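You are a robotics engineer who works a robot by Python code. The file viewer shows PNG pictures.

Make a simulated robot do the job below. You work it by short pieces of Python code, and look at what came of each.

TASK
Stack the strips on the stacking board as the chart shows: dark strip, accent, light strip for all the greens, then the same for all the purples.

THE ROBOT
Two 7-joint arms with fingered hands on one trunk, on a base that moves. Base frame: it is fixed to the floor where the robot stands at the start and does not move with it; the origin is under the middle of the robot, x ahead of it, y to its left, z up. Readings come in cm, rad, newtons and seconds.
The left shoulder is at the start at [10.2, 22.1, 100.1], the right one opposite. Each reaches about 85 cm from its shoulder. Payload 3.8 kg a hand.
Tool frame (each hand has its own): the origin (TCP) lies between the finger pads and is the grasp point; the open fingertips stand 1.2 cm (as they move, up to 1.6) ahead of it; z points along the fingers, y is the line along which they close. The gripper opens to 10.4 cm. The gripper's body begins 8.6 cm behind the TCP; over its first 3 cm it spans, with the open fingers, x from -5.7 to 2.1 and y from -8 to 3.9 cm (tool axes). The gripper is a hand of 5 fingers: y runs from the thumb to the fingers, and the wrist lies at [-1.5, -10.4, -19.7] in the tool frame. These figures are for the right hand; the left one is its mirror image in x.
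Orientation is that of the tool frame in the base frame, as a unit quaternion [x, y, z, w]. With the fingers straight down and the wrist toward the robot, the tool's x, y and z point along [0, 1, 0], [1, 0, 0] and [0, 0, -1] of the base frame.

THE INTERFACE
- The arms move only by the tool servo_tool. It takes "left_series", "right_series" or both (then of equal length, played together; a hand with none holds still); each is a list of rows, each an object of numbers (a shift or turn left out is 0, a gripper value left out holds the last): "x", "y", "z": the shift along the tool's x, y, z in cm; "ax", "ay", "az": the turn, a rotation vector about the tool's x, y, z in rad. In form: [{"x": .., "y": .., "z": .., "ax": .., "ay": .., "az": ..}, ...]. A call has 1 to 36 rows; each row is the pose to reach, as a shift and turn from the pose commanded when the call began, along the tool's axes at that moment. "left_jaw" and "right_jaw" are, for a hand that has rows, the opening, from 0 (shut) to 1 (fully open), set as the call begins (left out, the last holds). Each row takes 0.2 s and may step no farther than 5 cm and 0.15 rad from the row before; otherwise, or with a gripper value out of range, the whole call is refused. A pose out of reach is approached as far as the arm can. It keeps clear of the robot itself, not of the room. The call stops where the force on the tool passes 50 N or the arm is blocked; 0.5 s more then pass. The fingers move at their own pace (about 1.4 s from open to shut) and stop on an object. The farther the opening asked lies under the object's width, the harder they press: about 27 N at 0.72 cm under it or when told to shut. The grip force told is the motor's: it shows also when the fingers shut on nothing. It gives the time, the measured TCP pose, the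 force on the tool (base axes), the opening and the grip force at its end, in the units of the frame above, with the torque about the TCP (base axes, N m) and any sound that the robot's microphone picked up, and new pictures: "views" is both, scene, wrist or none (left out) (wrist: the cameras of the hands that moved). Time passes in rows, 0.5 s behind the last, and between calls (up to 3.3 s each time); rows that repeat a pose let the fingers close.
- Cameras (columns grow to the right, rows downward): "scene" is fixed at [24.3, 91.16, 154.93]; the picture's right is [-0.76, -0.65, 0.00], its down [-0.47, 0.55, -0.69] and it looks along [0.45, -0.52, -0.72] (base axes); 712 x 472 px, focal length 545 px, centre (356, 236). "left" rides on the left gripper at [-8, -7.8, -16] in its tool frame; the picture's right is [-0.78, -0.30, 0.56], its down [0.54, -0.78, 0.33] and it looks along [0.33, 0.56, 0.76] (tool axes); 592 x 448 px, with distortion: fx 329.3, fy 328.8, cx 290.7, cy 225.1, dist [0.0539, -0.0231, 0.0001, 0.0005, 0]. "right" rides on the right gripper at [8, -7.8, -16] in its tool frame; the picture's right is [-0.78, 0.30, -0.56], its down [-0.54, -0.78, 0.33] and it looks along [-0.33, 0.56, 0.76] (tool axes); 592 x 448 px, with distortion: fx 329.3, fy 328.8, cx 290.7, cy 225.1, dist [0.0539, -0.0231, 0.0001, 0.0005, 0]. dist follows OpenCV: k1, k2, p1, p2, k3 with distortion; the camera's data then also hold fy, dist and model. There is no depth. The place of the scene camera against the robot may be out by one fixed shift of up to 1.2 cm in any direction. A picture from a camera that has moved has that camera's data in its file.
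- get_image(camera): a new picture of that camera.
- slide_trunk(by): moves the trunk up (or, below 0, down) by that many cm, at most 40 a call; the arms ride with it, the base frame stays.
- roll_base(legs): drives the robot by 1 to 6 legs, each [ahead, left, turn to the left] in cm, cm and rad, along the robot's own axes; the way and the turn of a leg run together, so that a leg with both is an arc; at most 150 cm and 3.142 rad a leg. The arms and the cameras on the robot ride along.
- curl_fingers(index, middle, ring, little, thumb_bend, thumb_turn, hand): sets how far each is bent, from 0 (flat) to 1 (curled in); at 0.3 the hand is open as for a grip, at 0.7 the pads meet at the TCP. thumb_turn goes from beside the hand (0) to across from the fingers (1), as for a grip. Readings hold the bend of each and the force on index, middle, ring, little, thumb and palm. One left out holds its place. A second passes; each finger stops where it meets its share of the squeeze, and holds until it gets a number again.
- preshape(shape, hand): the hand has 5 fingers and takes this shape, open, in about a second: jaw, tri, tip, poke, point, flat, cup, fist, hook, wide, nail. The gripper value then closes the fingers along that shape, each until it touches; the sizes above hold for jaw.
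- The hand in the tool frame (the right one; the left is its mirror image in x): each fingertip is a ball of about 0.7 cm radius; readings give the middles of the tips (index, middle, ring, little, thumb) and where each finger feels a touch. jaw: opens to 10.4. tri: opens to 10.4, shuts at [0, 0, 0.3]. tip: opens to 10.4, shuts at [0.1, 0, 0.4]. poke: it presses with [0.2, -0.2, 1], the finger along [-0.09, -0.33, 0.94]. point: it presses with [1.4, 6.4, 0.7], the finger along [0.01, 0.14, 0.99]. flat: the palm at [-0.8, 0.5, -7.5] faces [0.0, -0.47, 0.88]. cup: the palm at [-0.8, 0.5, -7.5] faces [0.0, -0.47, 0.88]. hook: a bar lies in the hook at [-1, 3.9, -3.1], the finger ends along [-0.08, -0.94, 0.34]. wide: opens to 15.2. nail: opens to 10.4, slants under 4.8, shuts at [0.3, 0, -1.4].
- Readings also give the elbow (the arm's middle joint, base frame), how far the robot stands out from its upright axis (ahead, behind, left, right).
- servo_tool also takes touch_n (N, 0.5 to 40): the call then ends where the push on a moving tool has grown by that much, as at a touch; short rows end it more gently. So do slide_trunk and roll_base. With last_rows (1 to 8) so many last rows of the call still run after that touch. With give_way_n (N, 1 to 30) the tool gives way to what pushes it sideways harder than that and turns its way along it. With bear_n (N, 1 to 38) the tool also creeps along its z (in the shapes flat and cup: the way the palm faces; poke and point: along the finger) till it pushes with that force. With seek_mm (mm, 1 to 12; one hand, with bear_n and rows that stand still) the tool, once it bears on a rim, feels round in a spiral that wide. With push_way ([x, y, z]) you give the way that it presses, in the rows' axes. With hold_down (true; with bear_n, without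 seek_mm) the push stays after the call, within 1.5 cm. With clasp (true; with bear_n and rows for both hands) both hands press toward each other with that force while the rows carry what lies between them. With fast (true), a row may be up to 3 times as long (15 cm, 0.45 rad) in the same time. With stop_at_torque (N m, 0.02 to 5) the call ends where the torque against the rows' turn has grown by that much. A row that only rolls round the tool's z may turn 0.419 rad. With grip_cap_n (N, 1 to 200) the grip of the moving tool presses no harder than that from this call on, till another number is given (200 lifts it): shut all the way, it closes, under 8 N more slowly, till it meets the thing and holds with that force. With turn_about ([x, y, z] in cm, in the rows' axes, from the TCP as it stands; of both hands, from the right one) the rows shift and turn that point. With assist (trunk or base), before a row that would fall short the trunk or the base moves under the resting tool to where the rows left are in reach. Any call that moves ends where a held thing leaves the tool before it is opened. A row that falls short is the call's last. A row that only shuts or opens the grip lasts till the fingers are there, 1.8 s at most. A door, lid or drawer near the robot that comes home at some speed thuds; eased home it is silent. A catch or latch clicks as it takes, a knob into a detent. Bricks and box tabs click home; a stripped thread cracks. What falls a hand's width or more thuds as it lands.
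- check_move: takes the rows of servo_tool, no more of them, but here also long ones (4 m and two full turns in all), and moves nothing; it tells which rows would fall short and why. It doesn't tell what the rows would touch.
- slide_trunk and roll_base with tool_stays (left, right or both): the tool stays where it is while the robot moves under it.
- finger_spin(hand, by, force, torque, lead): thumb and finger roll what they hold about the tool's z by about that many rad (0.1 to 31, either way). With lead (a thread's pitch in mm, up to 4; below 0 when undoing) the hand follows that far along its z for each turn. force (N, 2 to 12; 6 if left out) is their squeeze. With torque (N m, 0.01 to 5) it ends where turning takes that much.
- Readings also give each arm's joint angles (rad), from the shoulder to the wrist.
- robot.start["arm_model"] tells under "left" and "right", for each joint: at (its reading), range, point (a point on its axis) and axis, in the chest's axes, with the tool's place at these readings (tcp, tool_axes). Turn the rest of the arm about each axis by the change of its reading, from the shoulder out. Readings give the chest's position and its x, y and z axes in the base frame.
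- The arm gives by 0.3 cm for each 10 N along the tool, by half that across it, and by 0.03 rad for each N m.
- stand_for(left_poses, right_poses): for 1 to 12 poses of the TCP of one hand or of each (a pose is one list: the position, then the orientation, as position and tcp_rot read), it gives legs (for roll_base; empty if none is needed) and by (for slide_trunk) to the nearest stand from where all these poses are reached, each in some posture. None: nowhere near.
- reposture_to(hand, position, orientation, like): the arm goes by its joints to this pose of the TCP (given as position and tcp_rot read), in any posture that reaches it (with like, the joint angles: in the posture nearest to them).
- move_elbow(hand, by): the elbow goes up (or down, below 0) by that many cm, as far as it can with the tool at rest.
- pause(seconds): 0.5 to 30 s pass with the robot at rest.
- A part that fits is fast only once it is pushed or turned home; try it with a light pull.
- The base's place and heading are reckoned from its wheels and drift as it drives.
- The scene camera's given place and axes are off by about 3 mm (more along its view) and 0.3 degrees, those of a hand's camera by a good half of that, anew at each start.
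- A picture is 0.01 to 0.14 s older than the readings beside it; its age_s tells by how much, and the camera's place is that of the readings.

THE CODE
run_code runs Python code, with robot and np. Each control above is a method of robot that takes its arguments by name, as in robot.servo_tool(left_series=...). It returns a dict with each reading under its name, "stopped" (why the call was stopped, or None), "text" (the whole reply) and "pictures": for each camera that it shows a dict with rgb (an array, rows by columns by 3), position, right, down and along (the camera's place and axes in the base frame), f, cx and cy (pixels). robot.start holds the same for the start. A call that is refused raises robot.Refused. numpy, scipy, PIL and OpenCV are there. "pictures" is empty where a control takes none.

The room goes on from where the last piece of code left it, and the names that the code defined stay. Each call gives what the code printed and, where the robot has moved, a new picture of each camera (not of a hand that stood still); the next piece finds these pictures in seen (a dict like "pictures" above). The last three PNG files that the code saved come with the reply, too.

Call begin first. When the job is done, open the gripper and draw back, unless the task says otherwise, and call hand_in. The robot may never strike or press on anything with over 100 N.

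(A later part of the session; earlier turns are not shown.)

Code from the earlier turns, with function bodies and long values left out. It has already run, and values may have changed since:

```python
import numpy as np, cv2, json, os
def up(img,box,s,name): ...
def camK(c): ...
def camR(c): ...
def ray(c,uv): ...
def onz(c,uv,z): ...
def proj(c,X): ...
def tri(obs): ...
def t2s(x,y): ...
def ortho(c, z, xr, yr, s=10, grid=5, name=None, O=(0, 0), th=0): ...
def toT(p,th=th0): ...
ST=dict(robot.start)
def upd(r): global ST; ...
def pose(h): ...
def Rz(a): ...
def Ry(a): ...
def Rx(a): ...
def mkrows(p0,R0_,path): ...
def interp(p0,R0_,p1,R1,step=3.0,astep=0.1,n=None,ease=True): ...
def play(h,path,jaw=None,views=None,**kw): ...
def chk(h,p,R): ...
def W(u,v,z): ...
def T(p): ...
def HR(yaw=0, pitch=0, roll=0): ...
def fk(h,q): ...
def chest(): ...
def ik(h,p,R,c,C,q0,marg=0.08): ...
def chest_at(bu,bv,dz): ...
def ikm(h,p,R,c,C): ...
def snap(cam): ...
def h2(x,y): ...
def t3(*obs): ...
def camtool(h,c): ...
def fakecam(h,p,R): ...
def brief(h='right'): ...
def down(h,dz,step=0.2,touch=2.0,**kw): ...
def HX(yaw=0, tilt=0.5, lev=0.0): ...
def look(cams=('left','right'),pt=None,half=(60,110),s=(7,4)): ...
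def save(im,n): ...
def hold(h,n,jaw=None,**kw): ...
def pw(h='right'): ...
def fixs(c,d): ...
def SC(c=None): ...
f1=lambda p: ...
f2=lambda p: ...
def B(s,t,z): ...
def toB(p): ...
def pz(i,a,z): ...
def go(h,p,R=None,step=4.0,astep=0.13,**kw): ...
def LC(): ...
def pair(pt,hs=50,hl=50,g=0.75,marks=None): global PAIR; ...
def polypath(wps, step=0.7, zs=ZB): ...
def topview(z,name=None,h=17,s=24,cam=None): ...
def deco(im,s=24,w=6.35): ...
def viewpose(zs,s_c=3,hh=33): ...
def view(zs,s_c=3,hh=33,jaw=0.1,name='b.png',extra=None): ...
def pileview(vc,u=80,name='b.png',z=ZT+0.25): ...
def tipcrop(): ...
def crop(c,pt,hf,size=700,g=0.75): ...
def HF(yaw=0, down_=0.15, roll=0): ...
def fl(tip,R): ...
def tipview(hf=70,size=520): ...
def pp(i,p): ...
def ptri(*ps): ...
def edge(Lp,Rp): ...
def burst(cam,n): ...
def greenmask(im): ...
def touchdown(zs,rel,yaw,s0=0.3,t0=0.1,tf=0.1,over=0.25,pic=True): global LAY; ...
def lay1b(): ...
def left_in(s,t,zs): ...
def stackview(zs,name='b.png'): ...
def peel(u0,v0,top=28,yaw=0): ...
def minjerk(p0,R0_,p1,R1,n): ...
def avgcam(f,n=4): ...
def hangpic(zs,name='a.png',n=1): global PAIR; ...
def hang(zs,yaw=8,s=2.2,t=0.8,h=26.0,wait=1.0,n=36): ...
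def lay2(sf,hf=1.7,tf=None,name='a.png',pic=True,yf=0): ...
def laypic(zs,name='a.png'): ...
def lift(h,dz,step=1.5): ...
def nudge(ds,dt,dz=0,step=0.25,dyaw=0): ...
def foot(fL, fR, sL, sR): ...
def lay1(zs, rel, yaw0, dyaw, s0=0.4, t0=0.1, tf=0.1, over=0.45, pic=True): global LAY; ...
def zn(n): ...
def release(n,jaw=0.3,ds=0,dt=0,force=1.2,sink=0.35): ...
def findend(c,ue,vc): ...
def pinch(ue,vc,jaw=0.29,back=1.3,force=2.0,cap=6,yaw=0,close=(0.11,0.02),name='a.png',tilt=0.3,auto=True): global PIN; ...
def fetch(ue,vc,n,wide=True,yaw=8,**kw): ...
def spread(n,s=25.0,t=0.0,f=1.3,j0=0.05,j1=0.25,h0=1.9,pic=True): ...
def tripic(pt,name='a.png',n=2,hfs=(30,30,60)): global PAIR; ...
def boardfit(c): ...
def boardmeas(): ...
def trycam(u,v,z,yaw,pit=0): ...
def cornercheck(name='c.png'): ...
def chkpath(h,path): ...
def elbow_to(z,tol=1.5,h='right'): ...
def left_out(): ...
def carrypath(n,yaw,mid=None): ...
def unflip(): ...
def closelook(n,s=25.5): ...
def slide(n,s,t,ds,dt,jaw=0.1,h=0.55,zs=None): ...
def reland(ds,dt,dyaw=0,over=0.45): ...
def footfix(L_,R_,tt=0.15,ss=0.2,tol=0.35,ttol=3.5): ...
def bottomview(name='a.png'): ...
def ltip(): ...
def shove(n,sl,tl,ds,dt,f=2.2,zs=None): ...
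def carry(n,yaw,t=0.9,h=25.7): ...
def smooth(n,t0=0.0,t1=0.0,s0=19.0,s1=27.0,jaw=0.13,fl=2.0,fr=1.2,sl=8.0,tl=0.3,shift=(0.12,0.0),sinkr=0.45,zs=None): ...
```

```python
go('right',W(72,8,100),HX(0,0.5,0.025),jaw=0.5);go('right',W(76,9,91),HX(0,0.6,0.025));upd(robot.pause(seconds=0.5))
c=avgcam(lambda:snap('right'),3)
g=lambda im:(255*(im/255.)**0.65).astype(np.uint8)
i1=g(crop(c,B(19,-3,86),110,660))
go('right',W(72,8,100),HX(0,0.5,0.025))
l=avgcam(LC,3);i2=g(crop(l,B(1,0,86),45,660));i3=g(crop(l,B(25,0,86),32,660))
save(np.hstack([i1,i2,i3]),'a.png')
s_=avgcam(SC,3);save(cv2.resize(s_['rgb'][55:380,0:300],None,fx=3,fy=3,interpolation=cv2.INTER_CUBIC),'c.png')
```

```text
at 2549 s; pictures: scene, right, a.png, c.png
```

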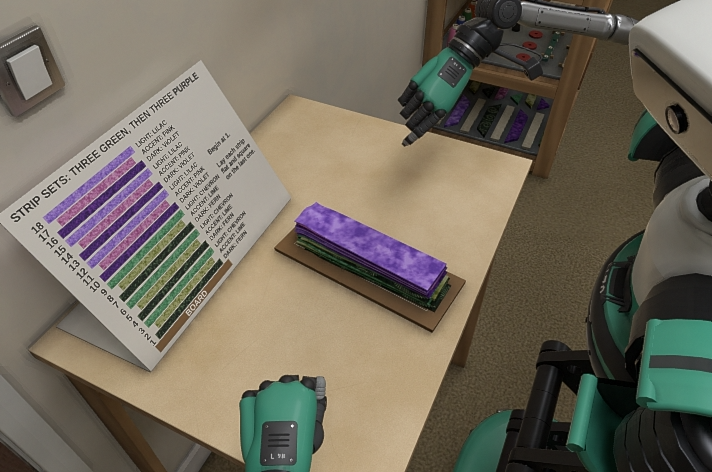

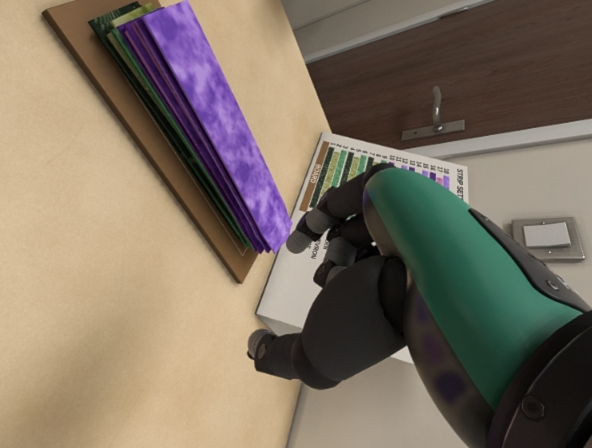

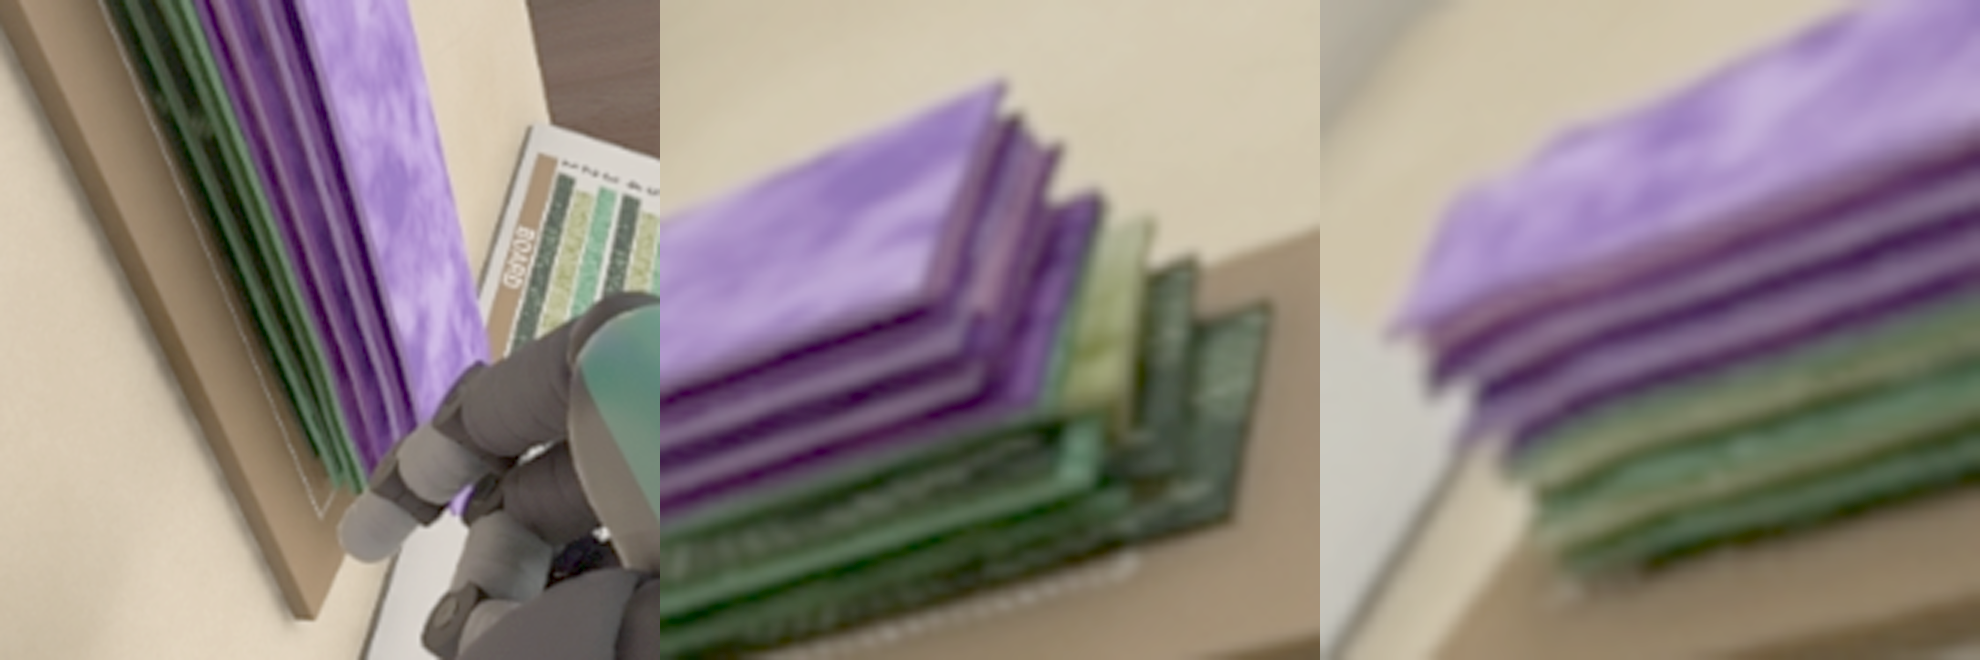

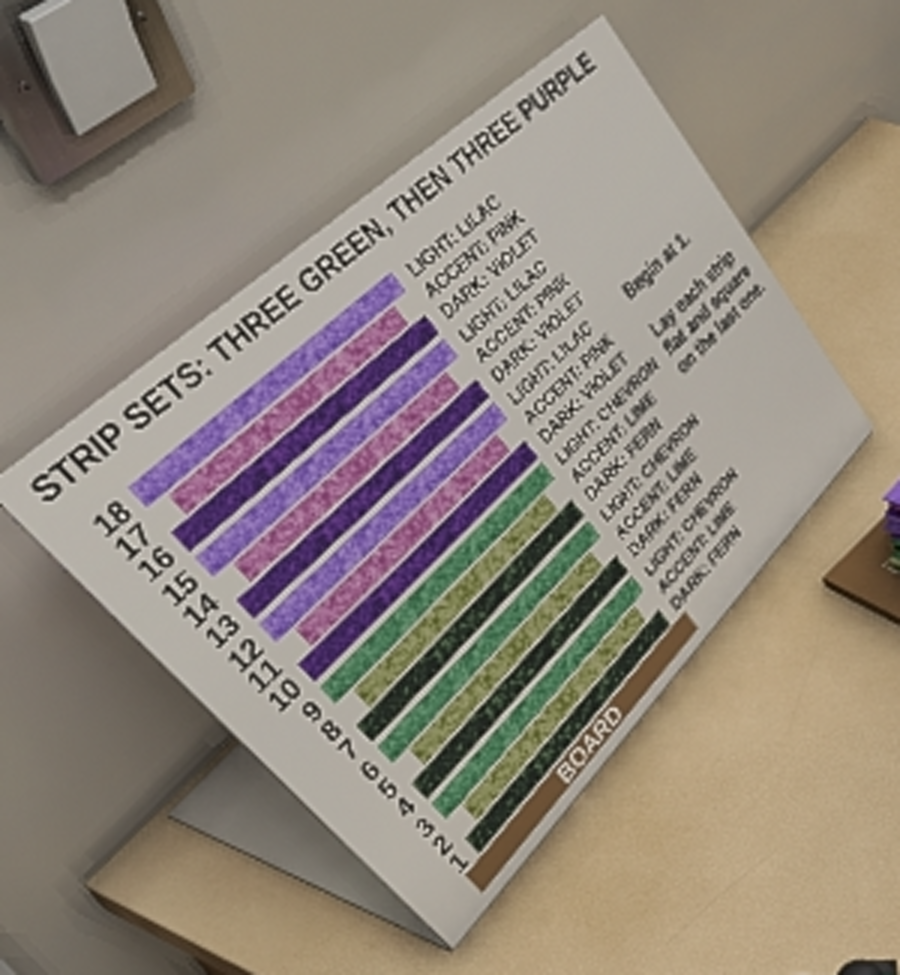

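```python
before=avgcam(SC,3)['rgb'][190:340,265:475].astype(float)
p,R=pose('right');play('right',interp(p,R,W(62,-6,106),HX(0,0.5,0.025),3.0,0.1),jaw=1.0)
p,R=pose('left');play('left',interp(p,R,W(60,62,106),R,3.0,0.1))
upd(robot.preshape(shape='jaw',hand='left'));hold('left',3,jaw=1.0)
upd(robot.pause(seconds=4))
print(T(pose('left')[0]),T(pose('right')[0]),ST['left_grip_width'],ST['right_grip_width'],ST['left_contact_force'],ST['right_contact_force'])
after=avgcam(SC,3)['rgb'][190:340,265:475].astype(float)
save(cv2.resize(np.hstack([before,after]).astype(np.uint8),None,fx=4,fy=4,interpolation=cv2.INTER_CUBIC),'a.png')
```

```text
[ 60.    61.87 106.05] [ 61.72  -5.99 106.01] 9.95 9.74 [-0.3, -0.8, -0.1] [-0.6, -1.1, 0.1]
at 2560 s; pictures: scene, right, left, a.png
```

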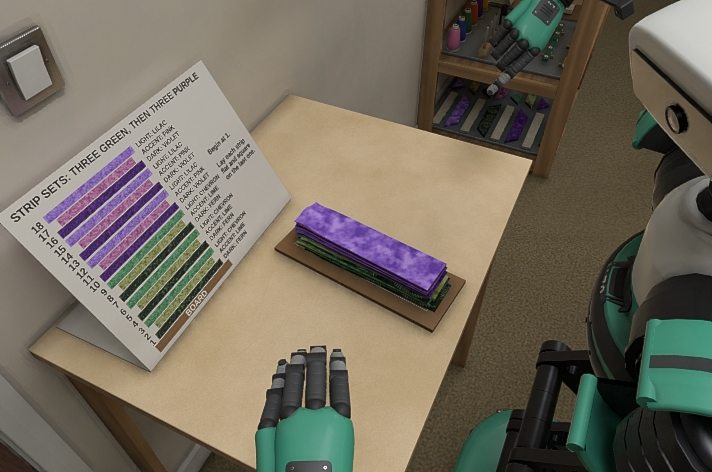

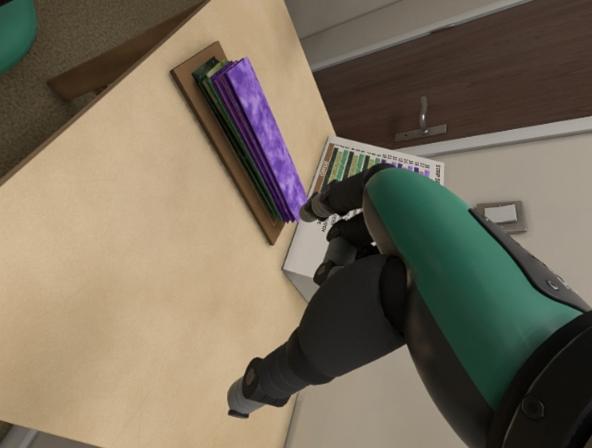

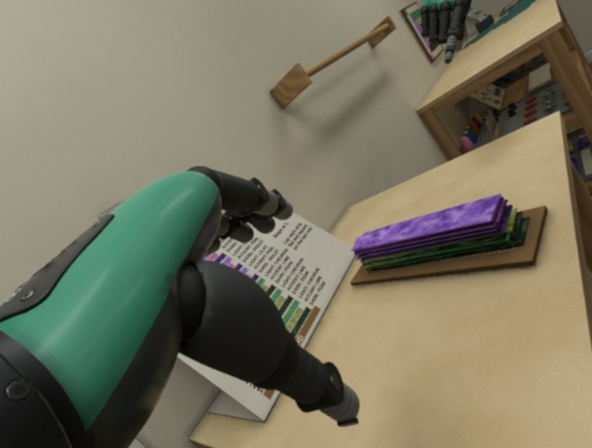

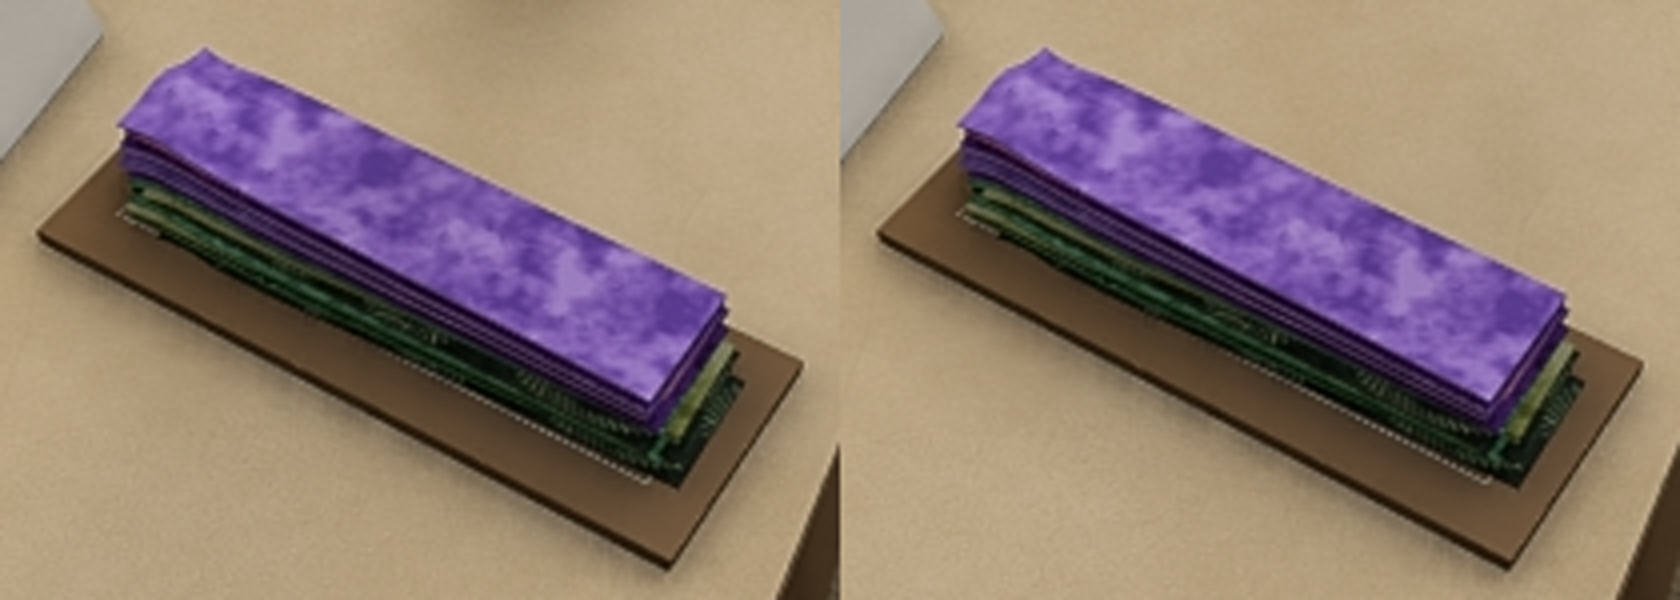

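Request:
hand_in()

```text
Handed in.
```

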